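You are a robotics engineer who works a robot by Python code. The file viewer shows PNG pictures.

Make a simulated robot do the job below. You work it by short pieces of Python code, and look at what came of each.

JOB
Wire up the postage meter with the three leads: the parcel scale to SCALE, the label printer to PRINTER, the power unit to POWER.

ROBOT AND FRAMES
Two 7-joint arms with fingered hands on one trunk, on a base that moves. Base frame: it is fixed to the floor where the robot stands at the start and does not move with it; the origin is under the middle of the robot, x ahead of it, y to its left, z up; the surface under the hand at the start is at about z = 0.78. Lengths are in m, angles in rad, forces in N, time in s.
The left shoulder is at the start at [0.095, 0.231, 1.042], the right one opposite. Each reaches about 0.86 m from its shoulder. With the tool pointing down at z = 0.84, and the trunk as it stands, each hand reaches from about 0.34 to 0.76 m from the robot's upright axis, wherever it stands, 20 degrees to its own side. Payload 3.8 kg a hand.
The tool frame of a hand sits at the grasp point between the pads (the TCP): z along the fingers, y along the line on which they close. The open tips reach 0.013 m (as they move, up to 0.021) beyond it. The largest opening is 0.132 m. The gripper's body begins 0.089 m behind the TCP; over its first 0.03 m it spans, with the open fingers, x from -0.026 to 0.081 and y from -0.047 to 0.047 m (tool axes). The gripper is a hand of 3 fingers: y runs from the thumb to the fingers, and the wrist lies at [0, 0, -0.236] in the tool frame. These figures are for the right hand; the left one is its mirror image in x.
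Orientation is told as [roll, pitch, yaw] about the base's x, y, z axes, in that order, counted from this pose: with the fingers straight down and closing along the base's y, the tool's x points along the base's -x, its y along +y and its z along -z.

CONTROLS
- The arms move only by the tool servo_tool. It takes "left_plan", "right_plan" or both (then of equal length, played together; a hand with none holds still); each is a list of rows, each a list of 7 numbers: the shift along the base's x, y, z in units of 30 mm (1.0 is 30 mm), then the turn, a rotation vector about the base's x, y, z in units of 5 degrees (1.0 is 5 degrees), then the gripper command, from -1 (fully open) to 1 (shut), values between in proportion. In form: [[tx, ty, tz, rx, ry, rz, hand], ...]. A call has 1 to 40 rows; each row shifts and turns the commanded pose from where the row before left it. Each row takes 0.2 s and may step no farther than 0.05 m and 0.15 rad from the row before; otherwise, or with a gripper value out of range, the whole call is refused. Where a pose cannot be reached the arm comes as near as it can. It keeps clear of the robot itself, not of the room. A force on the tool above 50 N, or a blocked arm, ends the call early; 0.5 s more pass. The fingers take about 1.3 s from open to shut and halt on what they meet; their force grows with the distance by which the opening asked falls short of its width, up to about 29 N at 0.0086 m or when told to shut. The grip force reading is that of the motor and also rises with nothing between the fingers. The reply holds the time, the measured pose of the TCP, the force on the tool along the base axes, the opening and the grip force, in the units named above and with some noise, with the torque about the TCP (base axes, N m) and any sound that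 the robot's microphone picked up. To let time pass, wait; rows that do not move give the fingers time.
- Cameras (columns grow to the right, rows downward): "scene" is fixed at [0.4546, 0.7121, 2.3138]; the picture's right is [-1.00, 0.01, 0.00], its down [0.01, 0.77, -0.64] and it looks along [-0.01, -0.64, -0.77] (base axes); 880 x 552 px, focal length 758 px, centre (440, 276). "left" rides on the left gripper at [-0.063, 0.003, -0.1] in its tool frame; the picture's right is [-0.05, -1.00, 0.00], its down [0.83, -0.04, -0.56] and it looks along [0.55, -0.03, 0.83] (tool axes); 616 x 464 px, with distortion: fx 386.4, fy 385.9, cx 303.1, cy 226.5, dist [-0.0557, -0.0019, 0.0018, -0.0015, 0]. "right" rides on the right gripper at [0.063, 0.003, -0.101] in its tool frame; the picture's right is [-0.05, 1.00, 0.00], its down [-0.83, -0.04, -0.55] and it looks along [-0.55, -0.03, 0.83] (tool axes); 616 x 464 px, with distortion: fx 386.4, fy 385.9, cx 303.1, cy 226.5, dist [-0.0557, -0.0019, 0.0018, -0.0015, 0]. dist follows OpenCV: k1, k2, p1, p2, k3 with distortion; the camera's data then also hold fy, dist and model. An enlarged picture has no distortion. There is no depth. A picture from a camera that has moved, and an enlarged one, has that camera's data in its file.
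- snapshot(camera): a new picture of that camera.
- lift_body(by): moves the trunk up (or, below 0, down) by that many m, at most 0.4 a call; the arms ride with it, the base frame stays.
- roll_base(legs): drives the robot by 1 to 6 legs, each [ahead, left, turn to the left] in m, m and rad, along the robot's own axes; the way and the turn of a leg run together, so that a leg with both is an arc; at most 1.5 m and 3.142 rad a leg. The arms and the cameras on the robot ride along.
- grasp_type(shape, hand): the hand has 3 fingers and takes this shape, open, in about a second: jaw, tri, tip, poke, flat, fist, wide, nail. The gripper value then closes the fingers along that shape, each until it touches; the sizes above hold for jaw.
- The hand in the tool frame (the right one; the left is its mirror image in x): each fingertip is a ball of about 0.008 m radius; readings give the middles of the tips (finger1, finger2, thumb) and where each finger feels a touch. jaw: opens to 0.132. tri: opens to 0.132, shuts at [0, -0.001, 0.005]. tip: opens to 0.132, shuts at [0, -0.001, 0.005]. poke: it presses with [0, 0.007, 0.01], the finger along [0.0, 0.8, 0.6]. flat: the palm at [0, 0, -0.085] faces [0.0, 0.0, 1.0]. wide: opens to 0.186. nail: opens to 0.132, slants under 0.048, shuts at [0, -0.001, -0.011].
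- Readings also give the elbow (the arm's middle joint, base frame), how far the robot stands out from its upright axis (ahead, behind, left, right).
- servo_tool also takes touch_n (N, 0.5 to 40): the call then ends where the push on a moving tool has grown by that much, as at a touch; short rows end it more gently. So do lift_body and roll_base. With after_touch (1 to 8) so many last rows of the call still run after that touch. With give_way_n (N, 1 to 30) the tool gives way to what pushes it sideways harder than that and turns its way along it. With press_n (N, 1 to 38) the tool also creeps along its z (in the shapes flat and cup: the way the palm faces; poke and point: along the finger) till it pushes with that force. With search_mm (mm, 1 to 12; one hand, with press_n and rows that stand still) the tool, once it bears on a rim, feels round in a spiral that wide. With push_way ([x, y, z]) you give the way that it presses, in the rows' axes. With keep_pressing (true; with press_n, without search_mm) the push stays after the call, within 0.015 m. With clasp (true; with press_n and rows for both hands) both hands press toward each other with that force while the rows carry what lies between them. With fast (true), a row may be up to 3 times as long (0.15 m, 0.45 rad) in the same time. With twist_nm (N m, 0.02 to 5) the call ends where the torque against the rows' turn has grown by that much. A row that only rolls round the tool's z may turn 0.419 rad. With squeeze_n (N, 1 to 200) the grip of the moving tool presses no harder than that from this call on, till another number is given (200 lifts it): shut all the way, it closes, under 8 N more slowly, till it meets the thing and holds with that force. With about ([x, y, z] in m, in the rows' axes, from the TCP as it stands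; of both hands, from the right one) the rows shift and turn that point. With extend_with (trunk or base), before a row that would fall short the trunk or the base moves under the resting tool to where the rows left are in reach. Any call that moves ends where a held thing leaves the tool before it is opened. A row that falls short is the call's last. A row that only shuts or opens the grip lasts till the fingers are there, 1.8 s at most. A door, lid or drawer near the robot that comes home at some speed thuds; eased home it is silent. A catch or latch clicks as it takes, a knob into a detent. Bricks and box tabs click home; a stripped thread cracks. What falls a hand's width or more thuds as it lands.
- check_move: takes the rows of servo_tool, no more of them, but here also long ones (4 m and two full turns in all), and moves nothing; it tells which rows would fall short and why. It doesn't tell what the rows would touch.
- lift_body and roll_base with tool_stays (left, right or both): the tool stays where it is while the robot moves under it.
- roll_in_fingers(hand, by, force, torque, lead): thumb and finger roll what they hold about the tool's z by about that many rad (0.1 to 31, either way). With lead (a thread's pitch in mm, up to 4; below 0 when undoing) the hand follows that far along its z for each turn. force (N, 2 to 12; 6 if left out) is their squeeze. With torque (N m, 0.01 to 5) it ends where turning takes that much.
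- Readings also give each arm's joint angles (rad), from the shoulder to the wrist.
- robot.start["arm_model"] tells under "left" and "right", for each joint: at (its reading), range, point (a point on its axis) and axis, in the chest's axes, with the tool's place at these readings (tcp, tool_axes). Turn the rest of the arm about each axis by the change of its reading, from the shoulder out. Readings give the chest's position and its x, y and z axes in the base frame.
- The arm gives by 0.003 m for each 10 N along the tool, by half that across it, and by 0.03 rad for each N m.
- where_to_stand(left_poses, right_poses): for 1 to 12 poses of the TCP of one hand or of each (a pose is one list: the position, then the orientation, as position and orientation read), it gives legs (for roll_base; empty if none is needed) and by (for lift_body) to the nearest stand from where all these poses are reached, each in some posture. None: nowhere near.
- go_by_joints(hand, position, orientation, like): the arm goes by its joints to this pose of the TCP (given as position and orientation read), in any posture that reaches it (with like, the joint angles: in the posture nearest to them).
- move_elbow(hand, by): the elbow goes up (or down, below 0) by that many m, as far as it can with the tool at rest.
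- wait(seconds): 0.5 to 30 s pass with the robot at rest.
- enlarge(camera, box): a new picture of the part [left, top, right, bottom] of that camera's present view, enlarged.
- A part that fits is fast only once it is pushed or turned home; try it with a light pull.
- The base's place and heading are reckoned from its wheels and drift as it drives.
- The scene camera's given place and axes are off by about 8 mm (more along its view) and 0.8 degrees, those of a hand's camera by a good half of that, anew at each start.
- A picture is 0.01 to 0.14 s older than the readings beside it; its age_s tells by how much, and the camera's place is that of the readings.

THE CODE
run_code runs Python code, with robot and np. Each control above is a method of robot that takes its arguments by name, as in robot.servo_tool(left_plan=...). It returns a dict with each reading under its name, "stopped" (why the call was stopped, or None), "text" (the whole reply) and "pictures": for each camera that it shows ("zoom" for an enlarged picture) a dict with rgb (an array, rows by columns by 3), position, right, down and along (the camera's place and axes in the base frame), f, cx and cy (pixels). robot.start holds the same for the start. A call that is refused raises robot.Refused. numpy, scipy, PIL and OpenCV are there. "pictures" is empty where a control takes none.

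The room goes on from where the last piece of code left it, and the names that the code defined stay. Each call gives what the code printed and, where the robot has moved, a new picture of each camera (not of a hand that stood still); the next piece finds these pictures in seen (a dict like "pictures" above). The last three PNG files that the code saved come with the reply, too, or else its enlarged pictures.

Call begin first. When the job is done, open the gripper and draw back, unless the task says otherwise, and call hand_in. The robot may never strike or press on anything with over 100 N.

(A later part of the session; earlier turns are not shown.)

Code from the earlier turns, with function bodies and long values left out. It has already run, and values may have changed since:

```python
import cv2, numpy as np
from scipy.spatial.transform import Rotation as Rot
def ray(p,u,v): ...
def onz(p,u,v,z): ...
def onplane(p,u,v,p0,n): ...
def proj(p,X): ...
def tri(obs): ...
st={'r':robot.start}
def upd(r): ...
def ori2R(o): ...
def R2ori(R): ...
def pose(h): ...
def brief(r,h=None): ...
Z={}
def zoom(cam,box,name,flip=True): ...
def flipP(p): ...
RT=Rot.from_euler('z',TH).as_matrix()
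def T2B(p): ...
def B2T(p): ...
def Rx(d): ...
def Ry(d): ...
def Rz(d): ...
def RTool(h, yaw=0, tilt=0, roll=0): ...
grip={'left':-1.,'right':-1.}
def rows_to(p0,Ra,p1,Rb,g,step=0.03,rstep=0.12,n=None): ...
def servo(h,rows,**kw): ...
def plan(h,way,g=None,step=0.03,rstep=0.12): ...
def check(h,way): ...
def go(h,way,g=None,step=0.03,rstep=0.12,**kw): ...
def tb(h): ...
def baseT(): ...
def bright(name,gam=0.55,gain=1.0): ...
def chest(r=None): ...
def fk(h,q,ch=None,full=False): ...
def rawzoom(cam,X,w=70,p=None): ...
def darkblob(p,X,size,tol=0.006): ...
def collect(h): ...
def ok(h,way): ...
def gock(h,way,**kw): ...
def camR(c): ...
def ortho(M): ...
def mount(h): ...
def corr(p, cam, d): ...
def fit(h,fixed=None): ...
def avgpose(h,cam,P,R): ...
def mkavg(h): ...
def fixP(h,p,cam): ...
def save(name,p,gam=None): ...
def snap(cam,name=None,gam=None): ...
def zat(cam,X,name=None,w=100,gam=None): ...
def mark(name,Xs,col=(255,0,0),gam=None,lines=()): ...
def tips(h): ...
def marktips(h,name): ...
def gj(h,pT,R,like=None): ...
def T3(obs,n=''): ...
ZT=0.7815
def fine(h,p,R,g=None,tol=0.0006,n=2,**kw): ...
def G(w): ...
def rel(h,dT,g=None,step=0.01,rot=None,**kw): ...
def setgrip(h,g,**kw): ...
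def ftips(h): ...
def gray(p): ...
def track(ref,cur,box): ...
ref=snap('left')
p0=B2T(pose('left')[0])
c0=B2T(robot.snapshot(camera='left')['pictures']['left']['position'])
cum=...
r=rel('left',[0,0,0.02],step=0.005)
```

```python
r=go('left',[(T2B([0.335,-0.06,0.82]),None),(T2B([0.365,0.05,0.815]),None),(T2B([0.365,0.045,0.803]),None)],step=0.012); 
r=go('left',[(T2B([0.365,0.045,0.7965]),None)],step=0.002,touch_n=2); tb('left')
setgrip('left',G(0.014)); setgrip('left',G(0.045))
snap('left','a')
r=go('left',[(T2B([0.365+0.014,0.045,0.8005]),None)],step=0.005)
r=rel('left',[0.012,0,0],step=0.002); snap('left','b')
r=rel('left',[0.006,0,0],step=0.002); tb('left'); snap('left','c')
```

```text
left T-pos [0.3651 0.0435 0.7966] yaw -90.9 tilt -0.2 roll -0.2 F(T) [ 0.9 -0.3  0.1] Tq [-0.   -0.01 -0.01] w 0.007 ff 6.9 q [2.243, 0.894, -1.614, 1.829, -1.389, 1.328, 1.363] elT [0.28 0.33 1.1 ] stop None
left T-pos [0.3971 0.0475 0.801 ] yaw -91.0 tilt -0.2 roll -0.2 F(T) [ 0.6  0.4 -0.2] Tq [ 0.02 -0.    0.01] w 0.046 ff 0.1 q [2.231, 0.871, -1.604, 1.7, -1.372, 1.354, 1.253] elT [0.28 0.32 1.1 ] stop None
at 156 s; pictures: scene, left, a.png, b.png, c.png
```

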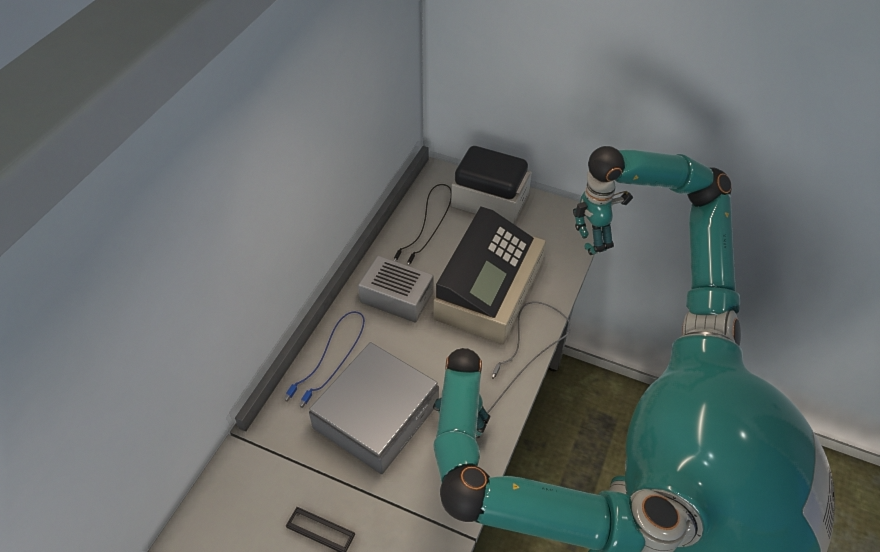

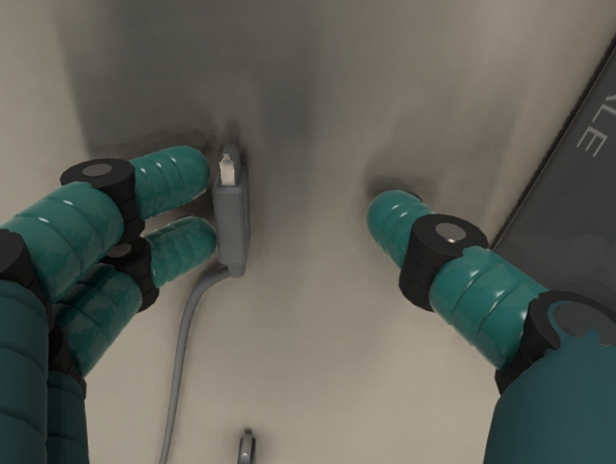

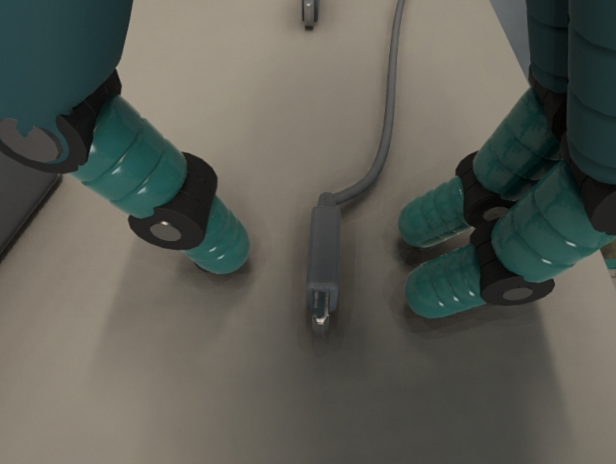

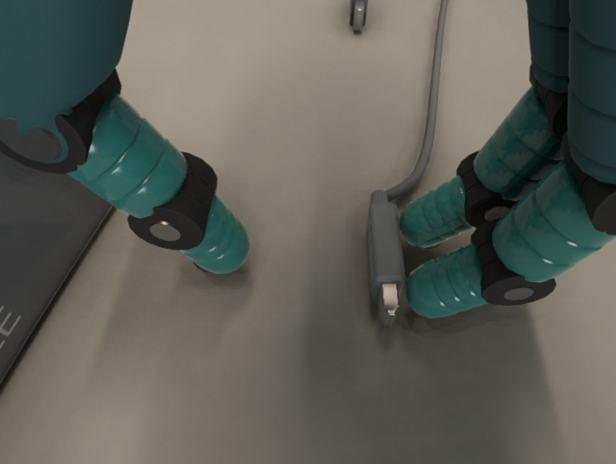

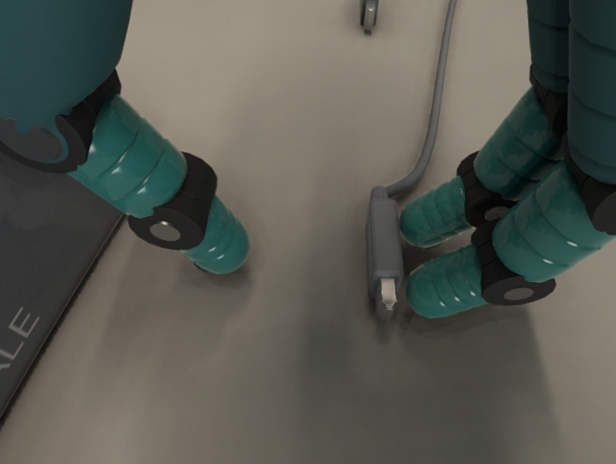

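```python
c=Z['c']
f=onz(c,388,275,0.798); b=onz(c,384,203,0.798); print(B2T(f),B2T(b))
mid=(f+b)/2; yawp=np.degrees(np.arctan2(*(B2T(f-b)[[1,0]]))); print(B2T(mid),yawp)
def GP(mid,z): return np.array([mid[0],mid[1],z])
go('left',[(GP(mid,0.8),RTool('left',yawp-180,0))],step=0.004)
setgrip('left',G(0.018)); setgrip('left',1,squeeze_n=8); ftips('left')
rel('left',[0,0,0.04],step=0.008)
snap('left','a')
P,R=pose('left')
def rotT(axisT,deg): return Rot.from_rotvec(T2B(axisT)*np.radians(deg)).as_matrix()
r=gock('left',[(P,rotT([0,1,0],-55)@R)]); tb('left'); ftips('left')
snap('left','b')
zat('scene',P,'c',w=200)
```

```text
[0.3791 0.0549 0.798 ] [0.3784 0.0297 0.798 ]
[0.3787 0.0423 0.798 ] 88.47509373494348
[[-0.0122, 0.0106, 0.0047], [0.0121, 0.011, 0.0049], [0.0003, -0.0113, 0.0037]] ['left_touch: [[-0.011, 0.0051, 0.005], [0.0123, 0.005, 0.0046], [-0.0002, -0.0043, 0.0036]]']
left T-pos [0.3794 0.0413 0.8402] yaw -90.9 tilt -1.4 roll 55.3 F(T) [1.  0.2 0.1] Tq [0.02 0.01 0.01] w 0.0051 ff 7.8 q [2.37, 0.782, -1.848, 2.405, -2.445, 1.649, 2.243] elT [0.28 0.28 1.12] stop None
[[-0.0122, 0.0106, 0.0047], [0.0121, 0.011, 0.0049], [0.0003, -0.0113, 0.0037]] ['left_touch: [[-0.0107, 0.0044, 0.0047], [0.0115, 0.0053, 0.0047], [0.0001, -0.0043, 0.0046]]']
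at 164 s; pictures: scene, left, a.png, b.png, c.png
```

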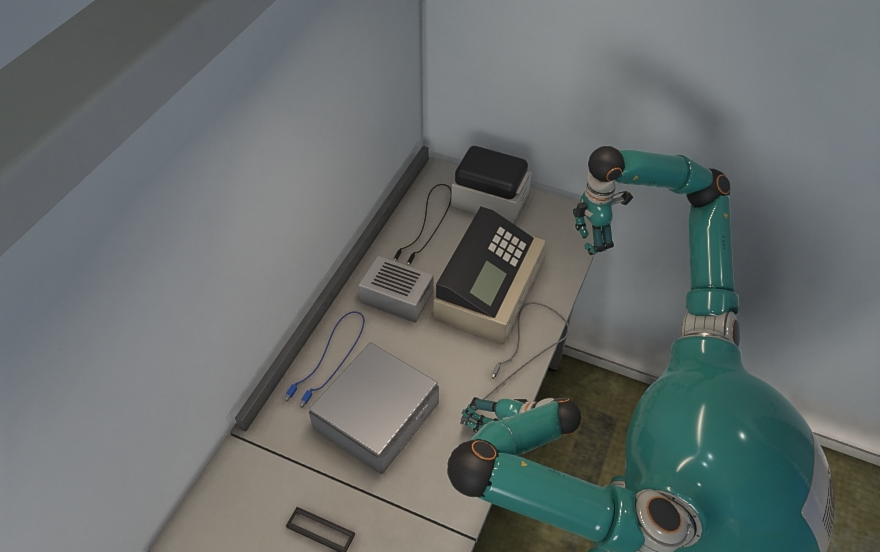

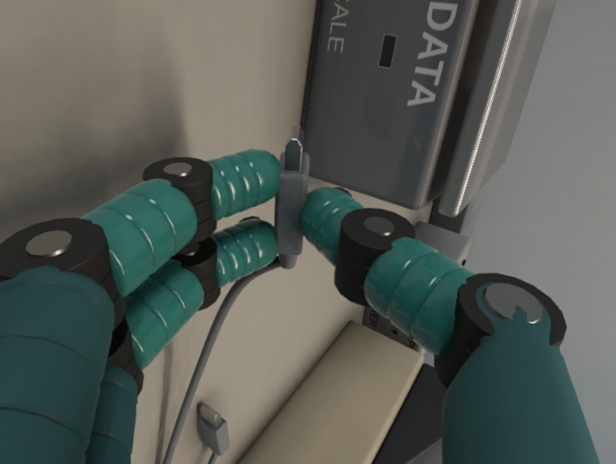

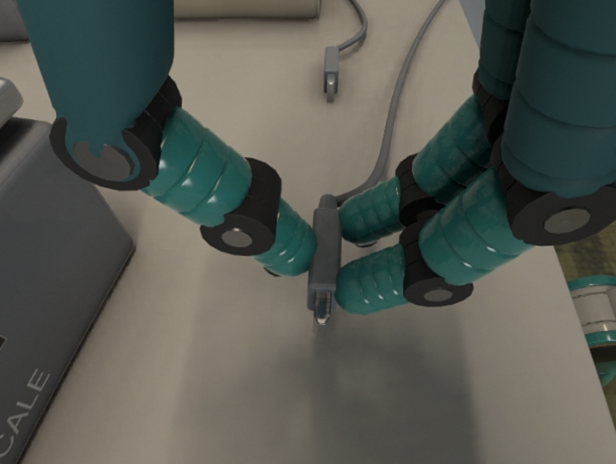

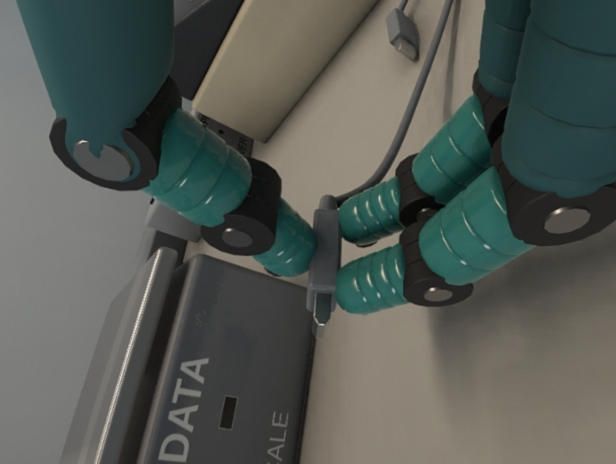

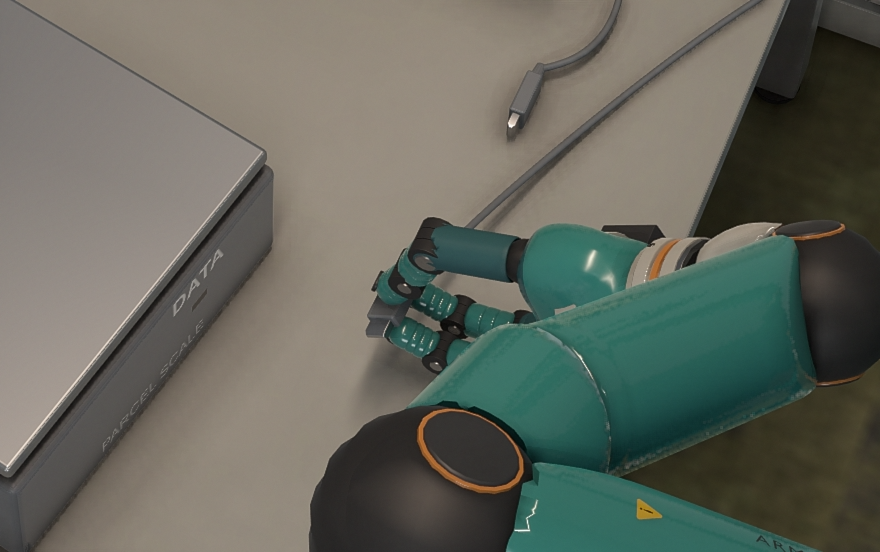

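```python
r=gock('left',[(T2B([0.378,0.04,0.84]),RTool('left',-91.5,0)),(T2B([0.37,0.02,0.82]),RTool('left',-125,0))],step=0.015,rstep=0.1)
r=go('left',[(T2B([0.37,0.02,0.7995]),RTool('left',-125,0))],step=0.003,touch_n=2); tb('left')
setgrip('left',G(0.014)); setgrip('left',G(0.045))
snap('left','a')
zat('left',T2B([0.37,0.02,0.79]),'b',w=220)
```

```text
STOPPED stopped in row 8 (left hand): the force on the tool changed by as much as was asked; the commanded pose now lies on the row's line, as far along as the tool got
left T-pos [0.3705 0.0202 0.7987] yaw -125.2 tilt -0.2 roll 0.0 F(T) [-0.5 -0.3 -0.4] Tq [0.04 0.02 0.  ] w 0.0048 ff 7.7 q [2.274, 0.827, -1.611, 1.766, -1.368, 1.337, 0.771] elT [0.29 0.3  1.1 ] stop stopped in row 8 (left hand): the force on the tool changed by as much as was asked; the commanded pose now lies on the row's line, as far along as the tool got
at 172 s; pictures: scene, left, a.png, b.png
```

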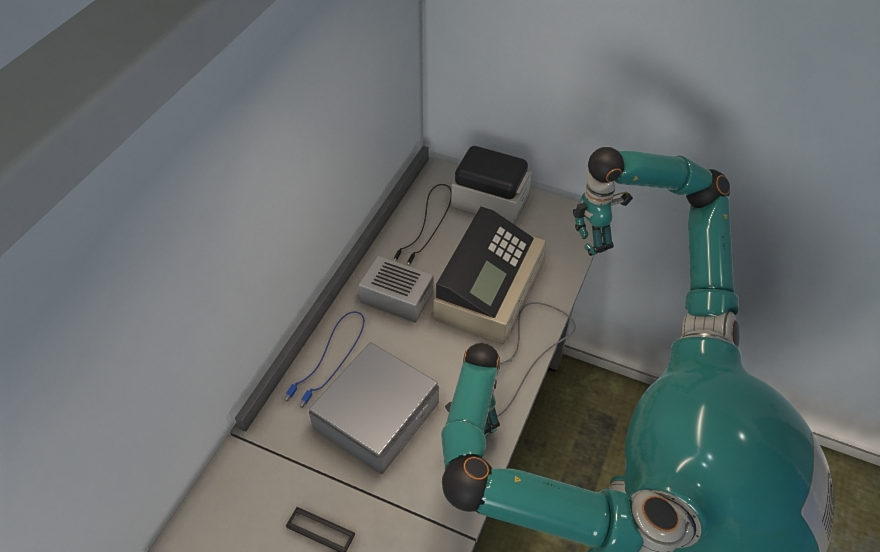

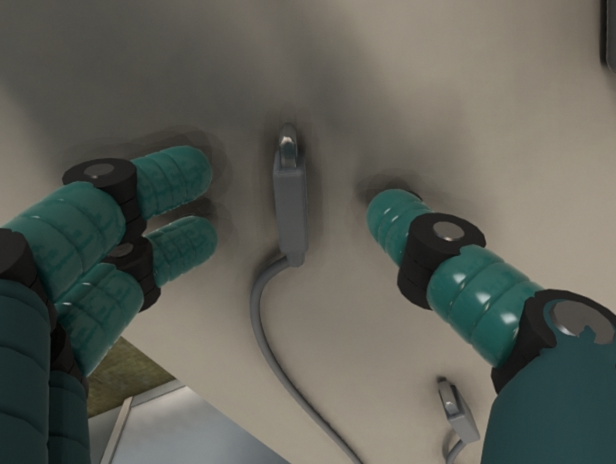

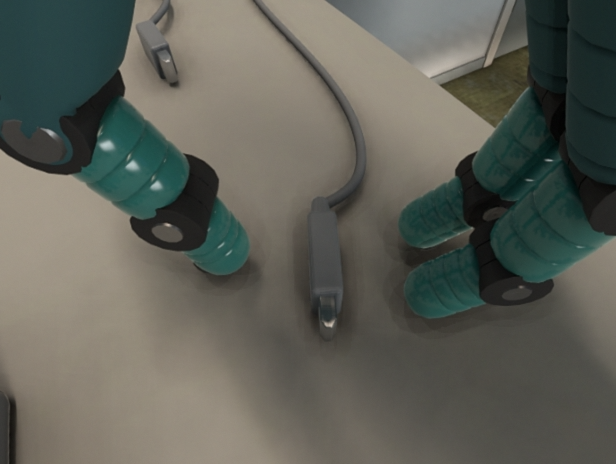

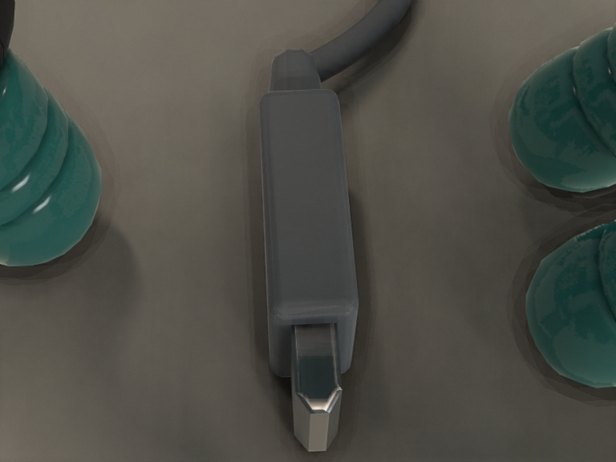

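```python
b=Z['b']
f=onz(b,314,310,0.798); k=onz(b,300,92,0.798); mid=(f+k)/2; ax=(f-k)/np.linalg.norm(f-k); print(B2T(mid),np.degrees(np.arctan2(*B2T(ax)[[1,0]])),np.linalg.norm(f-k))
u=np.array([ax[1],-ax[0],0]) # plug's right
hd=np.degrees(np.arctan2(*B2T(ax)[[1,0]]))
Rr=RTool('left',hd-180,0)
tip=np.array([0.012,0.0303,0])
def tcp_for_ball(X,z): 
    p=X-Rr@tip; p[2]=z; return p
print(Rr@np.array([1,0,0])@ax, Rr@np.array([0,1,0])@u, st['r']['left_fingertips'])
rel('left',[0,0,0.025])
p=tcp_for_ball(mid-u*0.0055,0.817)
go('left',[(p,Rr)],step=0.01)
r=rel('left',[0,0,-0.009],step=0.0007,touch_n=1.2); tb('left'); ftips('left'); snap('left','a')
```

```text
[0.3705 0.0202 0.798 ] 59.79026431324813 0.02609778469520831
-1.0 -1.0 [[-0.0117, 0.0292, 0.0051], [0.0115, 0.0298, 0.005], [0.0005, -0.0309, 0.004]]
STOPPED stopped in row 13 (left hand): the force on the tool changed by as much as was asked; the commanded pose now lies on the row's line, as far along as the tool got
left T-pos [0.3987 0.0176 0.81  ] yaw -120.0 tilt 0.2 roll 0.5 F(T) [-0.4  0.  -0.1] Tq [ 0.03  0.01 -0.01] w 0.0438 ff 0.1 q [2.258, 0.801, -1.6, 1.649, -1.353, 1.353, 0.77] elT [0.29 0.29 1.11] stop stopped in row 13 (left hand): the force on the tool changed by as much as was asked; the commanded pose now lies on the row's line, as far along as the tool got
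[[-0.0117, 0.0292, 0.0051], [0.0118, 0.031, 0.005], [0.0005, -0.0309, 0.004]] ['left_touch: [-, [0.011, 0.0288, 0.0131], -]']
at 177 s; pictures: scene, left, a.png
```

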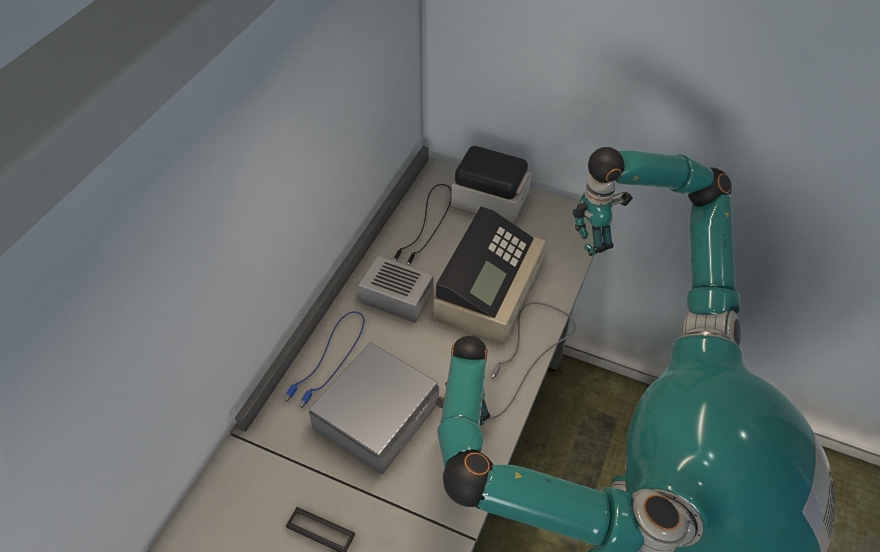

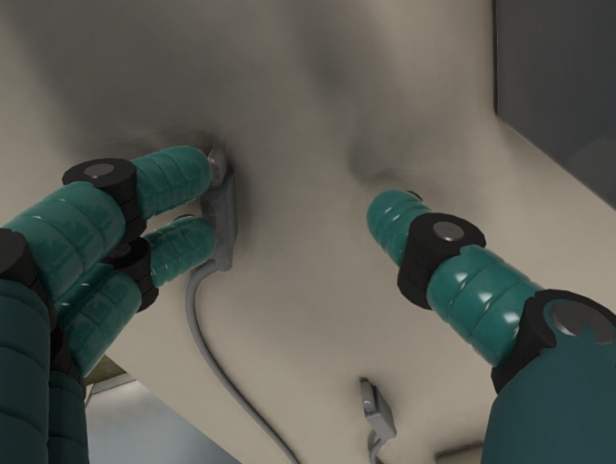

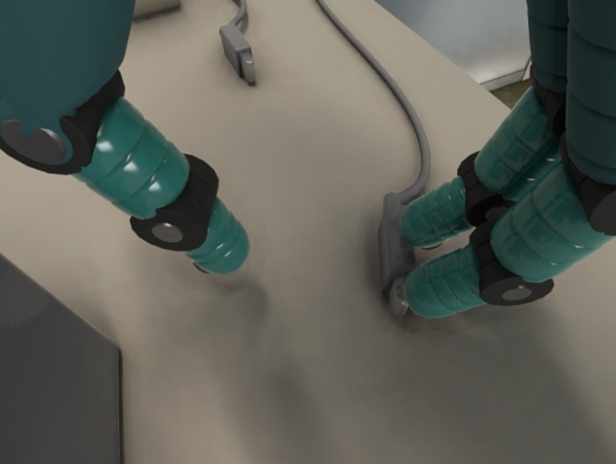

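```python
def Earc(th,t=0.008,w=0.016):
    th=np.radians(th); return np.array([-t*np.cos(th)+w*np.sin(th),t*np.sin(th)+w*np.cos(th)])
def arcrows(ths,u,g,extra=0.0):
    rows=[]
    for a,b in zip(ths[:-1],ths[1:]):
        d=Earc(b)-Earc(a); v=u*d[0]+np.array([0,0,d[1]-extra]); extra=0
        rows.append(list(v/0.03)+[0,0,0,g])
    return rows
for nm,ths,ex in [('a',range(0,36,5),0.0005),('b',range(35,66,5),0),('c',range(65,91,5),-0.0005)]:
    r=servo('left',arcrows(list(ths),u,grip['left'],ex)); tb('left'); ftips('left'); snap('left',nm)
```

```text
left T-pos [0.4069 0.0116 0.8125] yaw -120.0 tilt 0.2 roll 0.5 F(T) [-1.1  0.6  0.2] Tq [0.   0.02 0.03] w 0.0439 ff 0.1 q [2.26, 0.775, -1.595, 1.595, -1.346, 1.363, 0.744] elT [0.29 0.28 1.1 ] stop None
[[-0.0117, 0.0292, 0.0051], [0.0113, 0.0298, 0.0052], [0.0005, -0.0309, 0.004]] ['left_touch: [-, [0.0094, 0.0301, 0.0137], -]']
left T-pos [0.4146 0.0082 0.8068] yaw -120.0 tilt 0.2 roll 0.5 F(T) [-0.7  0.3  0.6] Tq [-0.01 -0.    0.01] w 0.0435 ff 0.1 q [2.251, 0.752, -1.597, 1.555, -1.349, 1.363, 0.724] elT [0.29 0.28 1.1 ] stop None
[[-0.0117, 0.0292, 0.0051], [0.0121, 0.0312, 0.0056], [0.0005, -0.0309, 0.004]] []
left T-pos [0.4175 0.0074 0.8025] yaw -120.2 tilt 0.2 roll 0.3 F(T) [-0.7  0.3  2.2] Tq [0.02 0.07 0.  ] w 0.0443 ff 0.1 q [2.243, 0.738, -1.599, 1.532, -1.351, 1.361, 0.714] elT [0.29 0.28 1.09] stop None
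[[-0.0117, 0.0292, 0.0051], [0.0124, 0.0305, 0.0053], [0.0005, -0.0309, 0.004]] ['left_touch: [-, [0.0092, 0.0305, 0.0139], -]']
at 182 s; pictures: scene, left, a.png, b.png, c.png
```

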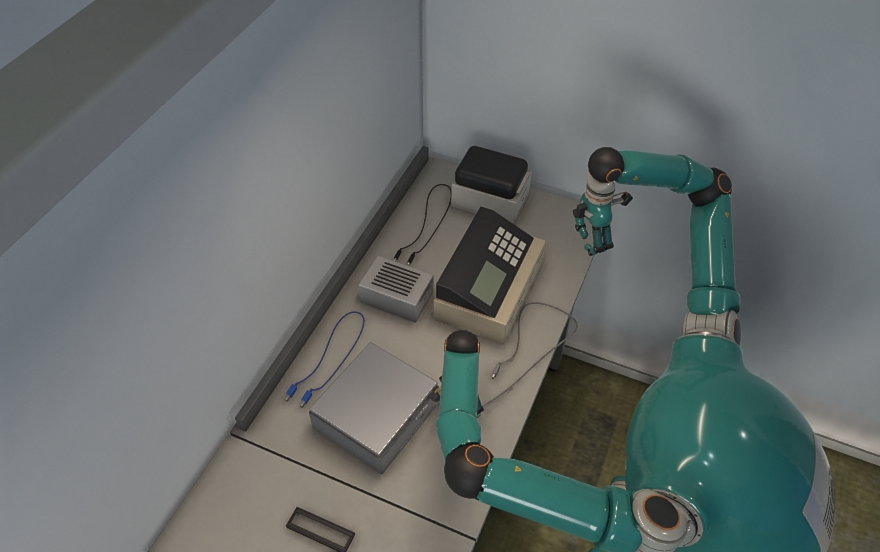

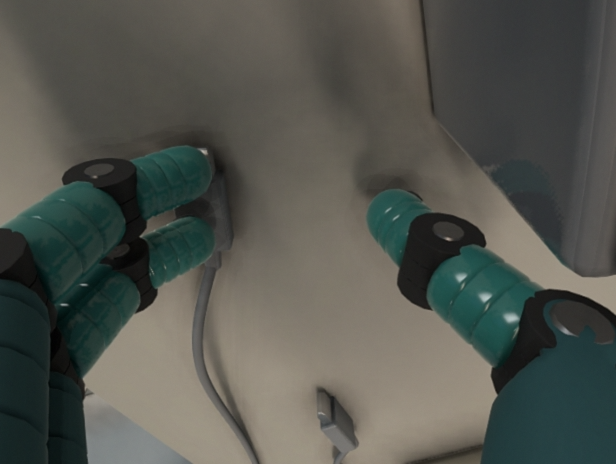

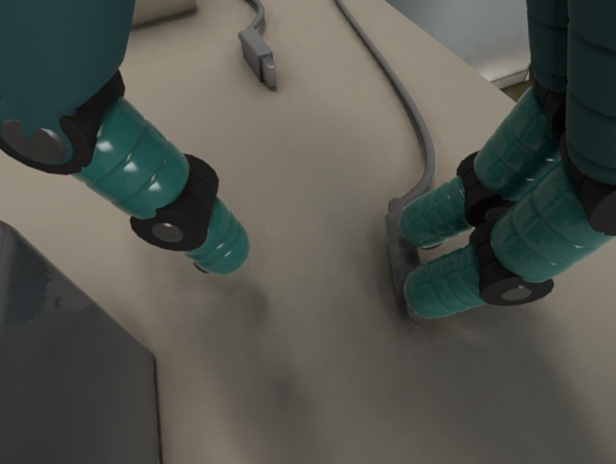

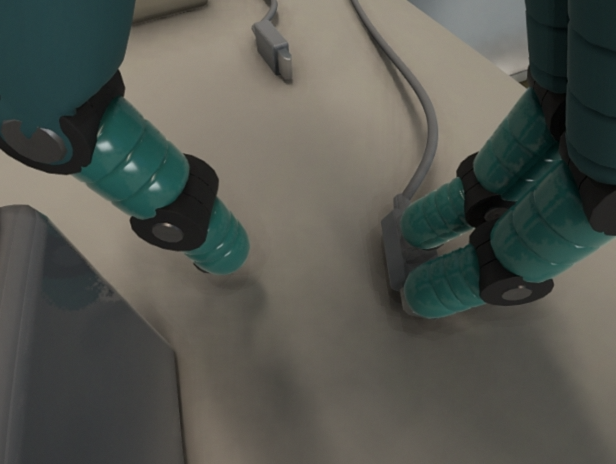

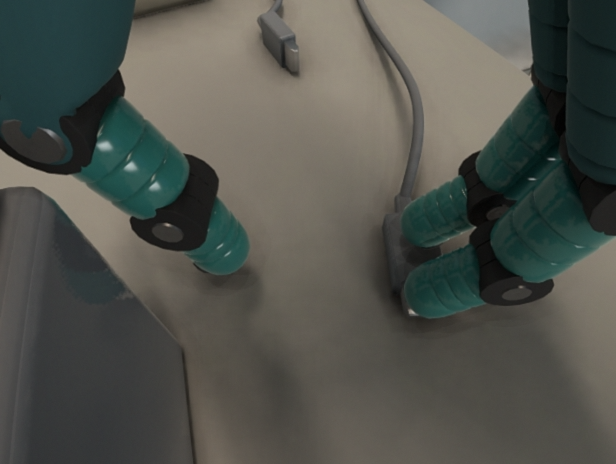

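```python
rel('left',[0,0,0.004],step=0.0007); snap('left','a')
rel('left',[0,0,0.016],step=0.003)
rel('left',[-0.03,0.01,0.01],step=0.01); snap('left','b'); tb('left')
```

```text
left T-pos [0.3889 0.0154 0.8331] yaw -120.0 tilt 0.2 roll 0.2 F(T) [-0.1  0.3 -0.1] Tq [ 0.04  0.02 -0.02] w 0.0436 ff 0.1 q [2.288, 0.815, -1.569, 1.677, -1.326, 1.393, 0.794] elT [0.29 0.29 1.11] stop None
at 186 s; pictures: scene, left, a.png, b.png
```

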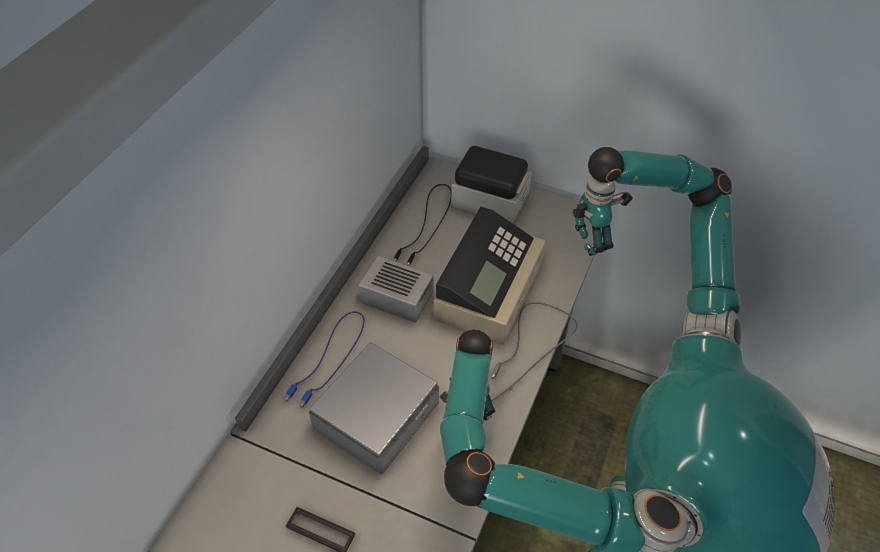

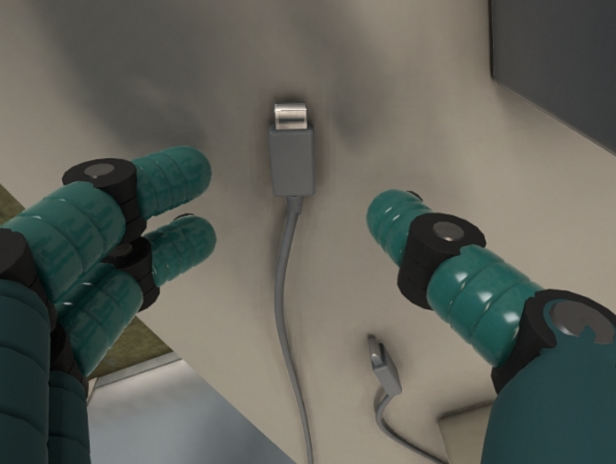

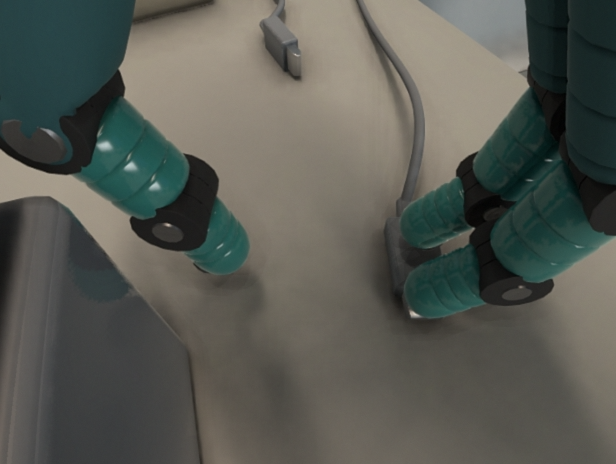

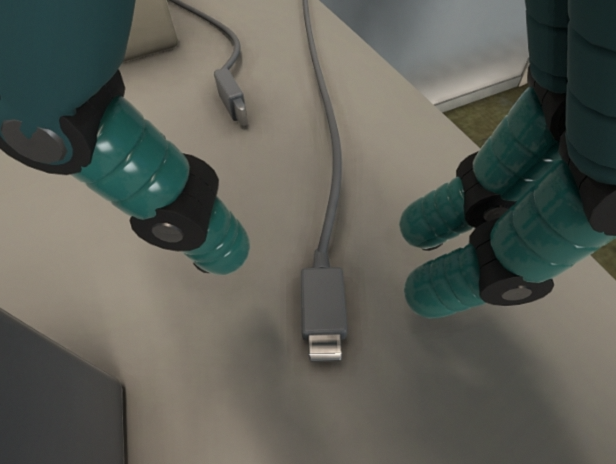

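```python
zat('left',T2B([0.383,0.017,0.787]),'pb',w=150)
setgrip('left',-1)
r=gock('left',[(T2B([0.37,0.04,0.9]),RTool('left',-90,0)),(T2B([0.36,0.09,0.87]),RTool('left',-15,15))]); tb('left')
snap('left','s0')
zat('left',T2B([0.483,0.085,0.82]),'s1',w=120,gam=0.7)
```

```text
left T-pos [0.3596 0.091  0.8713] yaw -14.9 tilt 14.8 roll -0.3 F(T) [0.  0.  1.1] Tq [-0.01  0.    0.02] w 0.131 ff 0.0 q [2.48, 1.169, -1.721, 2.15, -1.489, 1.203, 2.798] elT [0.23 0.39 1.17] stop None
at 191 s; pictures: scene, left, pb.png, s0.png, s1.png
```

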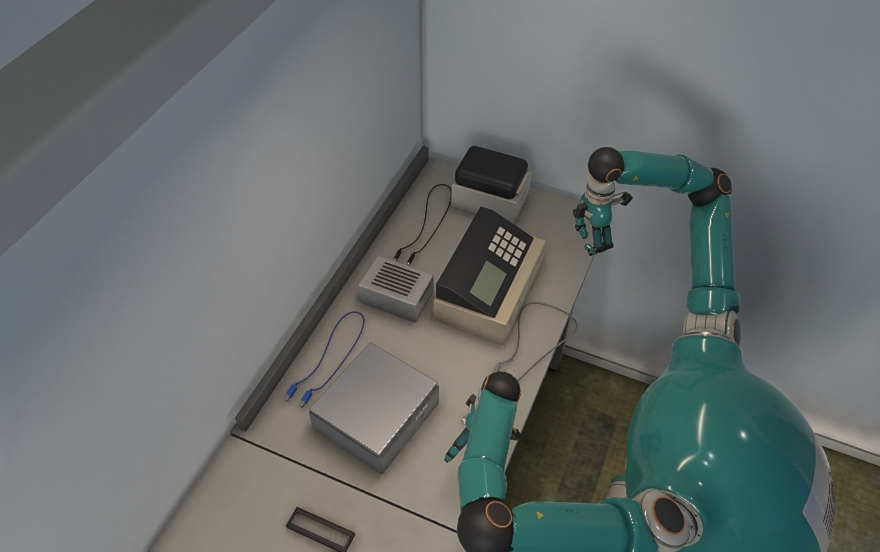

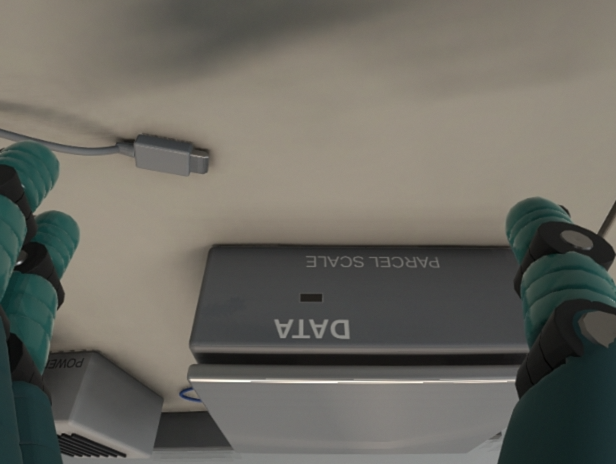

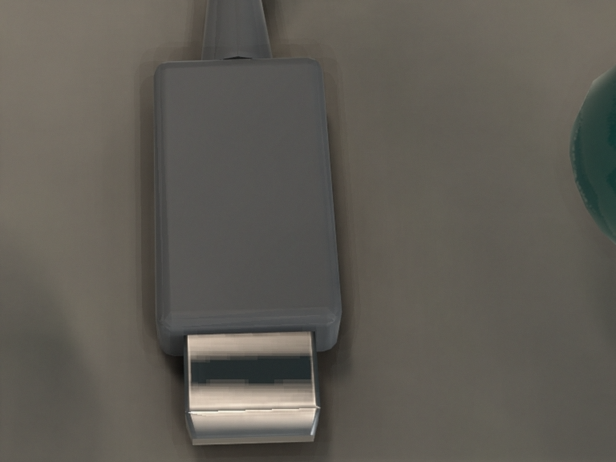

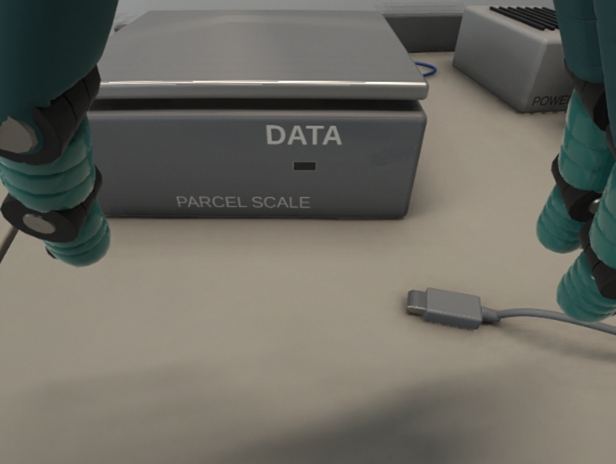

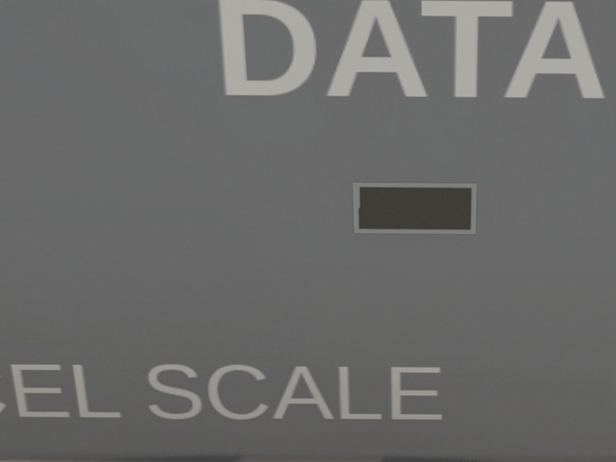

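```python
s0=Z['s0']; a=onz(s0,110,217,ZT); b=onz(s0,402,219,ZT); print(B2T(a),B2T(b)); d=(a-b)/np.linalg.norm(a-b); nS=np.array([d[1],-d[0],0]); print('normal',B2T(nS),np.degrees(np.arctan2(*B2T(nS)[[1,0]])))
XS=onplane(Z['s1'],415,208.5,a,nS); print(B2T(XS))
r=gock('left',[(XS-nS*0.04+[0,0,0.02],RTool('left',-15,25))]); tb('left')
zat('left',XS,'s2',w=70,gam=0.6)
r=gock('left',[(T2B([0.39,0.1,0.88]),RTool('left',-60,10)),(T2B([0.385,0.025,0.815]),RTool('left',-118,30))]); tb('left')
zat('left',T2B([0.393,0.033,0.786]),'pt',w=70,gam=0.7)
snap('left','a')
```

```text
[0.5088 0.2018 0.7815] [0.4681 0.0076 0.7815]
normal [ 0.9787 -0.2052  0.    ] -11.839168755120948
[0.4817 0.0724 0.8223]
left T-pos [0.4428 0.079  0.8404] yaw -15.2 tilt 24.6 roll 0.3 F(T) [-0.2  0.6  0.1] Tq [-0.02  0.    0.  ] w 0.131 ff 0.1 q [2.388, 1.091, -1.772, 1.995, -1.742, 1.07, 2.798] elT [0.25 0.37 1.14] stop None
left T-pos [0.3841 0.0251 0.8167] yaw -118.4 tilt 30.7 roll -0.1 F(T) [ 0.7 -0.2 -0.7] Tq [-0.01  0.02  0.03] w 0.1311 ff 0.0 q [2.035, 1.018, -1.447, 1.618, -0.988, 1.183, 0.419] elT [0.27 0.37 1.06] stop None
at 196 s; pictures: scene, left, s2.png, pt.png, a.png
```

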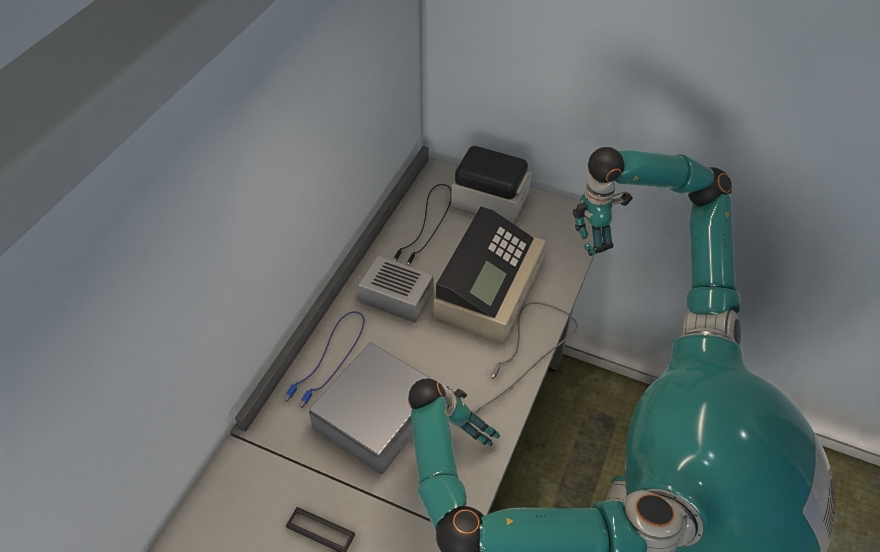

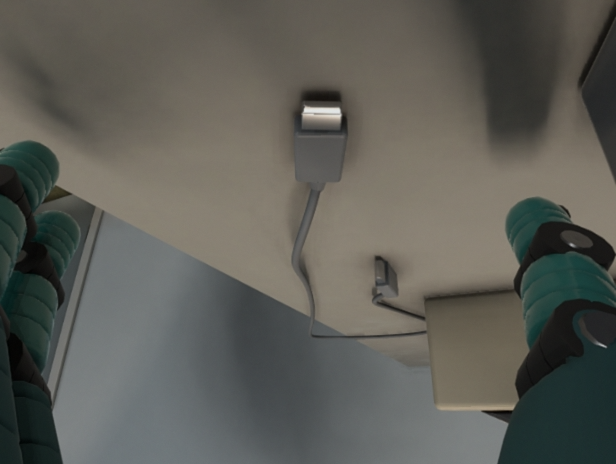

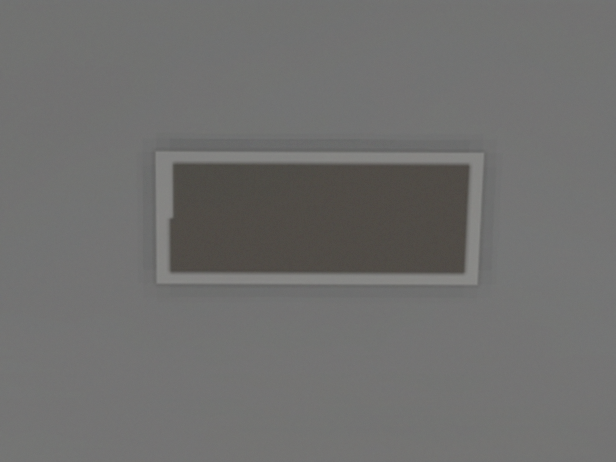

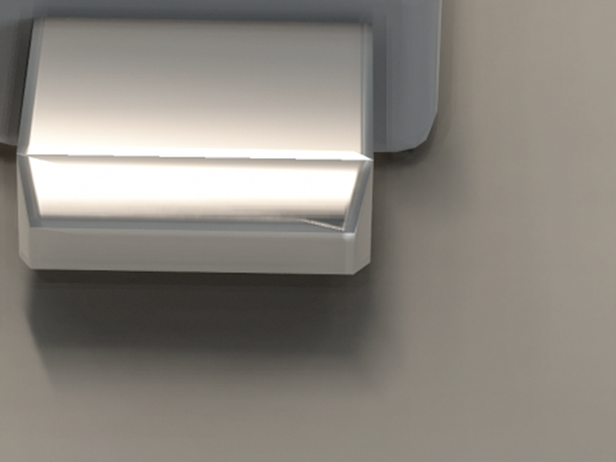

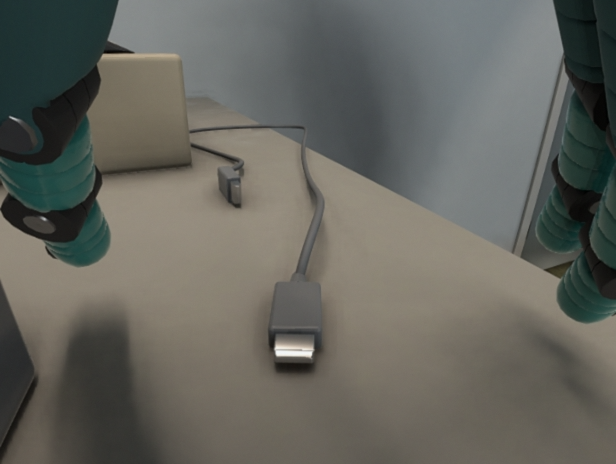

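```python
BOX={ # centre a,l, heading, half a, half l, z0, z1
 'meter':(0.476,-0.356,-1.0,0.096,0.151,0.78,0.868),'meter2':(0.495,-0.356,-1.0,0.075,0.147,0.78,0.895),'meter3':(0.52,-0.356,-1.0,0.05,0.147,0.78,0.932),
 'scale':(0.604,0.083,-11.8,0.117,0.107,0.78,0.872),'power':(0.686,-0.237,-1.5,0.079,0.057,0.78,0.858),'printer':(0.594,-0.665,0,0.097,0.072,0.78,0.935),
 'table':(0.58,0,0,0.30,0.75,0.74,0.7815),'rail':(0.86,-0.23,0,0.03,0.52,0.78,0.82),'back':(0.97,0,0,0.1,2,0,2.0),'wall':(0,-0.87,0,2,0.1,0,3)}
def sdf(b,pT):
    c=np.array([b[0],b[1],(b[5]+b[6])/2]); q=np.abs((pT-c)@Rz(b[2]))-np.array([b[3],b[4],(b[6]-b[5])/2])
    return np.linalg.norm(np.maximum(q,0),axis=-1)+np.minimum(q.max(-1),0)
def handsph(h,w):
    S_=[]
    def seg(a,b,r,nm,n=4):
        for t in np.linspace(0,1,n): S_.append((np.array(a)*(1-t)+np.array(b)*t,r,nm))
    seg([0.03,0,-0.12],[0.066,0.003,-0.106],0.013,'stalk'); seg([0.066,0.003,-0.106],[0.066,0.003,-0.106],0.021,'cam',1)
    seg([0,-0.022,-0.11],[0,0.022,-0.11],0.028,'body'); seg([0,0,-0.14],[0,0,-0.2],0.043,'ring'); seg([0,0,-0.236],[0,0,-0.236],0.052,'wrist',1)
    seg([-0.043,0,-0.125],[-0.043,0,-0.16],0.022,'box')
    yt=w/2+0.008; yp=0.046+0.17*w; yd=(yt+yp)/2+0.003
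    for x,s in [(0.012,1),(-0.012,1),(0,-1)]:
        seg([x,s*0.028,-0.08],[x,s*yp,-0.04],0.012,'prox'); seg([x,s*yp,-0.04],[x,s*yd,-0.012],0.0105,'mid'); seg([x,s*yd,-0.012],[x,s*yt,0.005],0.008,'tip')
    P=np.array([s[0] for s in S_],float)
    if h=='left': P[:,0]*=-1
    return P,np.array([s[1] for s in S_]),[s[2] for s in S_]
def clear(h,p,R,w=None,show=True):
    if w is None: w=st['r'][h+'_gripper_width']
    P,rad,nm=handsph(h,w); W=(P@R.T+p)@RT; out=[]
    for k,b in BOX.items():
        d=sdf(b,W)-rad; i=d.argmin(); out.append((round(float(d[i]),4),k,nm[i]))
    out.sort()
    if show: print(h,'clear',out[:3])
    return out
def pathclear(h,way,w=None,ignore=()):
    p,R=pose(h); worst={}
    for p1,R1 in way:
        if R1 is None: R1=R
        if p1 is None: p1=p
        rv=Rot.from_matrix(R1@R.T).as_rotvec()
        for t in np.linspace(0,1,12):
            for d,k,nm in clear(h,p+(np.array(p1)-p)*t,Rot.from_rotvec(rv*t).as_matrix()@R,w,False):
                if k not in ignore and d<worst.get(k,(9,))[0]: worst[k]=(d,k,nm)
        p,R=np.array(p1),R1
    return sorted(worst.values())
def mv(h,way,margin=0.008,ignore=(),**kw):
    wz=pathclear(h,way,ignore=ignore); print(h,'path',wz[:3])
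    if wz[0][0]<margin: raise RuntimeError('too close')
    if not ok(h,way): raise RuntimeError('out of reach')
    r=go(h,way,**kw); tb(h)
    if r['stopped']: raise RuntimeError('stopped')
    return r
clear('left',*pose('left'))
pb=Z['pb']; cs=[onz(pb,u_,v_,0.7895) for u_,v_ in [(156,62),(320,58),(158,322),(340,317)]]
for c in cs: print(B2T(c))
front=(cs[2]+cs[3])/2; rear=(cs[0]+cs[1])/2; ax=(front-rear)/np.linalg.norm(front-rear); hd=np.degrees(np.arctan2(*B2T(ax)[[1,0]])); print(B2T(front),hd,np.linalg.norm(front-rear),np.linalg.norm(cs[0]-cs[1]))
mv('left',[(T2B([0.38,0.04,0.9]),RTool('left',-110,20)),(T2B([0.37,0.27,0.92]),RTool('left',-75,30))])
upd(robot.grasp_type(shape='jaw',hand='right')); setgrip('right',G(0.045))
mv('right',[(T2B([0.28,-0.15,0.98]),RTool('right',60,0)),(GP(front-ax*0.025,0.84),RTool('right',hd,0))])
snap('right','a')
```

```text
left clear [(0.0031, 'scale', 'prox'), (0.0168, 'table', 'tip'), (0.1843, 'meter', 'tip')]
[ 0.3879 -0.0043  0.7895]
[0.3734 0.0028 0.7895]
[0.3995 0.0196 0.7895]
[0.3849 0.0266 0.7895]
[0.3922 0.0231 0.7895] 64.2358490817946 0.026478846824077303 0.016156434859263987
left path [(0.0031, 'scale', 'prox'), (0.0168, 'table', 'tip'), (0.1843, 'meter', 'tip')]
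Traceback (most recent call last):
  File "code38", line 52, in <module>
    mv('left',[(T2B([0.38,0.04,0.9]),RTool('left',-110,20)),(T2B([0.37,0.27,0.92]),RTool('left',-75,30))])
    ~~^^^^^^^^^^^^^^^^^^^^^^^^^^^^^^^^^^^^^^^^^^^^^^^^^^^^^^^^^^^^^^^^^^^^^^^^^^^^^^^^^^^^^^^^^^^^^^^^^^^^
  File "code38", line 43, in mv
    if wz[0][0]<margin: raise RuntimeError('too close')
                        ^^^^^^^^^^^^^^^^^^^^^^^^^^^^^^^
RuntimeError: too close
at 196 s; pictures: none, as the robot has not moved
```

```python
mv('left',[(T2B([0.36,0.03,0.9]),RTool('left',-110,20)),(T2B([0.37,0.27,0.92]),RTool('left',-75,30))],margin=0.002)
upd(robot.grasp_type(shape='jaw',hand='right')); setgrip('right',G(0.045))
mv('right',[(T2B([0.28,-0.15,0.98]),RTool('right',60,0)),(GP(front-ax*0.025,0.84),RTool('right',hd,0))])
snap('right','a')
```

```text
left path [(0.0031, 'scale', 'prox'), (0.0168, 'table', 'tip'), (0.1843, 'meter', 'tip')]
left T-pos [0.3721 0.2724 0.9197] yaw -74.6 tilt 29.9 roll -0.1 F(T) [ 0.8  0.7 -0.2] Tq [-0.   -0.01 -0.02] w 0.1311 ff 0.0 q [2.131, 1.817, -1.461, 1.922, -0.932, 1.19, 0.771] elT [0.08 0.52 1.12] stop None
right path [(0.0341, 'scale', 'prox'), (0.0455, 'table', 'tip'), (0.1059, 'meter', 'mid')]
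right hand would fall short: row 6, 7, 8, 9, 10 (row 6: joint 2 at its end (1 is at the shoulder); short by 0.022 m and 0.017 rad; another posture of the arm reaches the last pose; with extend_with the robot looks for a place from which the rows are in reach)
Traceback (most recent call last):
  File "code39", line 4, in <module>
    mv('right',[(T2B([0.28,-0.15,0.98]),RTool('right',60,0)),(GP(front-ax*0.025,0.84),RTool('right',hd,0))])
    ~~^^^^^^^^^^^^^^^^^^^^^^^^^^^^^^^^^^^^^^^^^^^^^^^^^^^^^^^^^^^^^^^^^^^^^^^^^^^^^^^^^^^^^^^^^^^^^^^^^^^^^^
  File "code38", line 44, in mv
    if not ok(h,way): raise RuntimeError('out of reach')
                      ^^^^^^^^^^^^^^^^^^^^^^^^^^^^^^^^^^
RuntimeError: out of reach
at 203 s; pictures: scene, right, left
```

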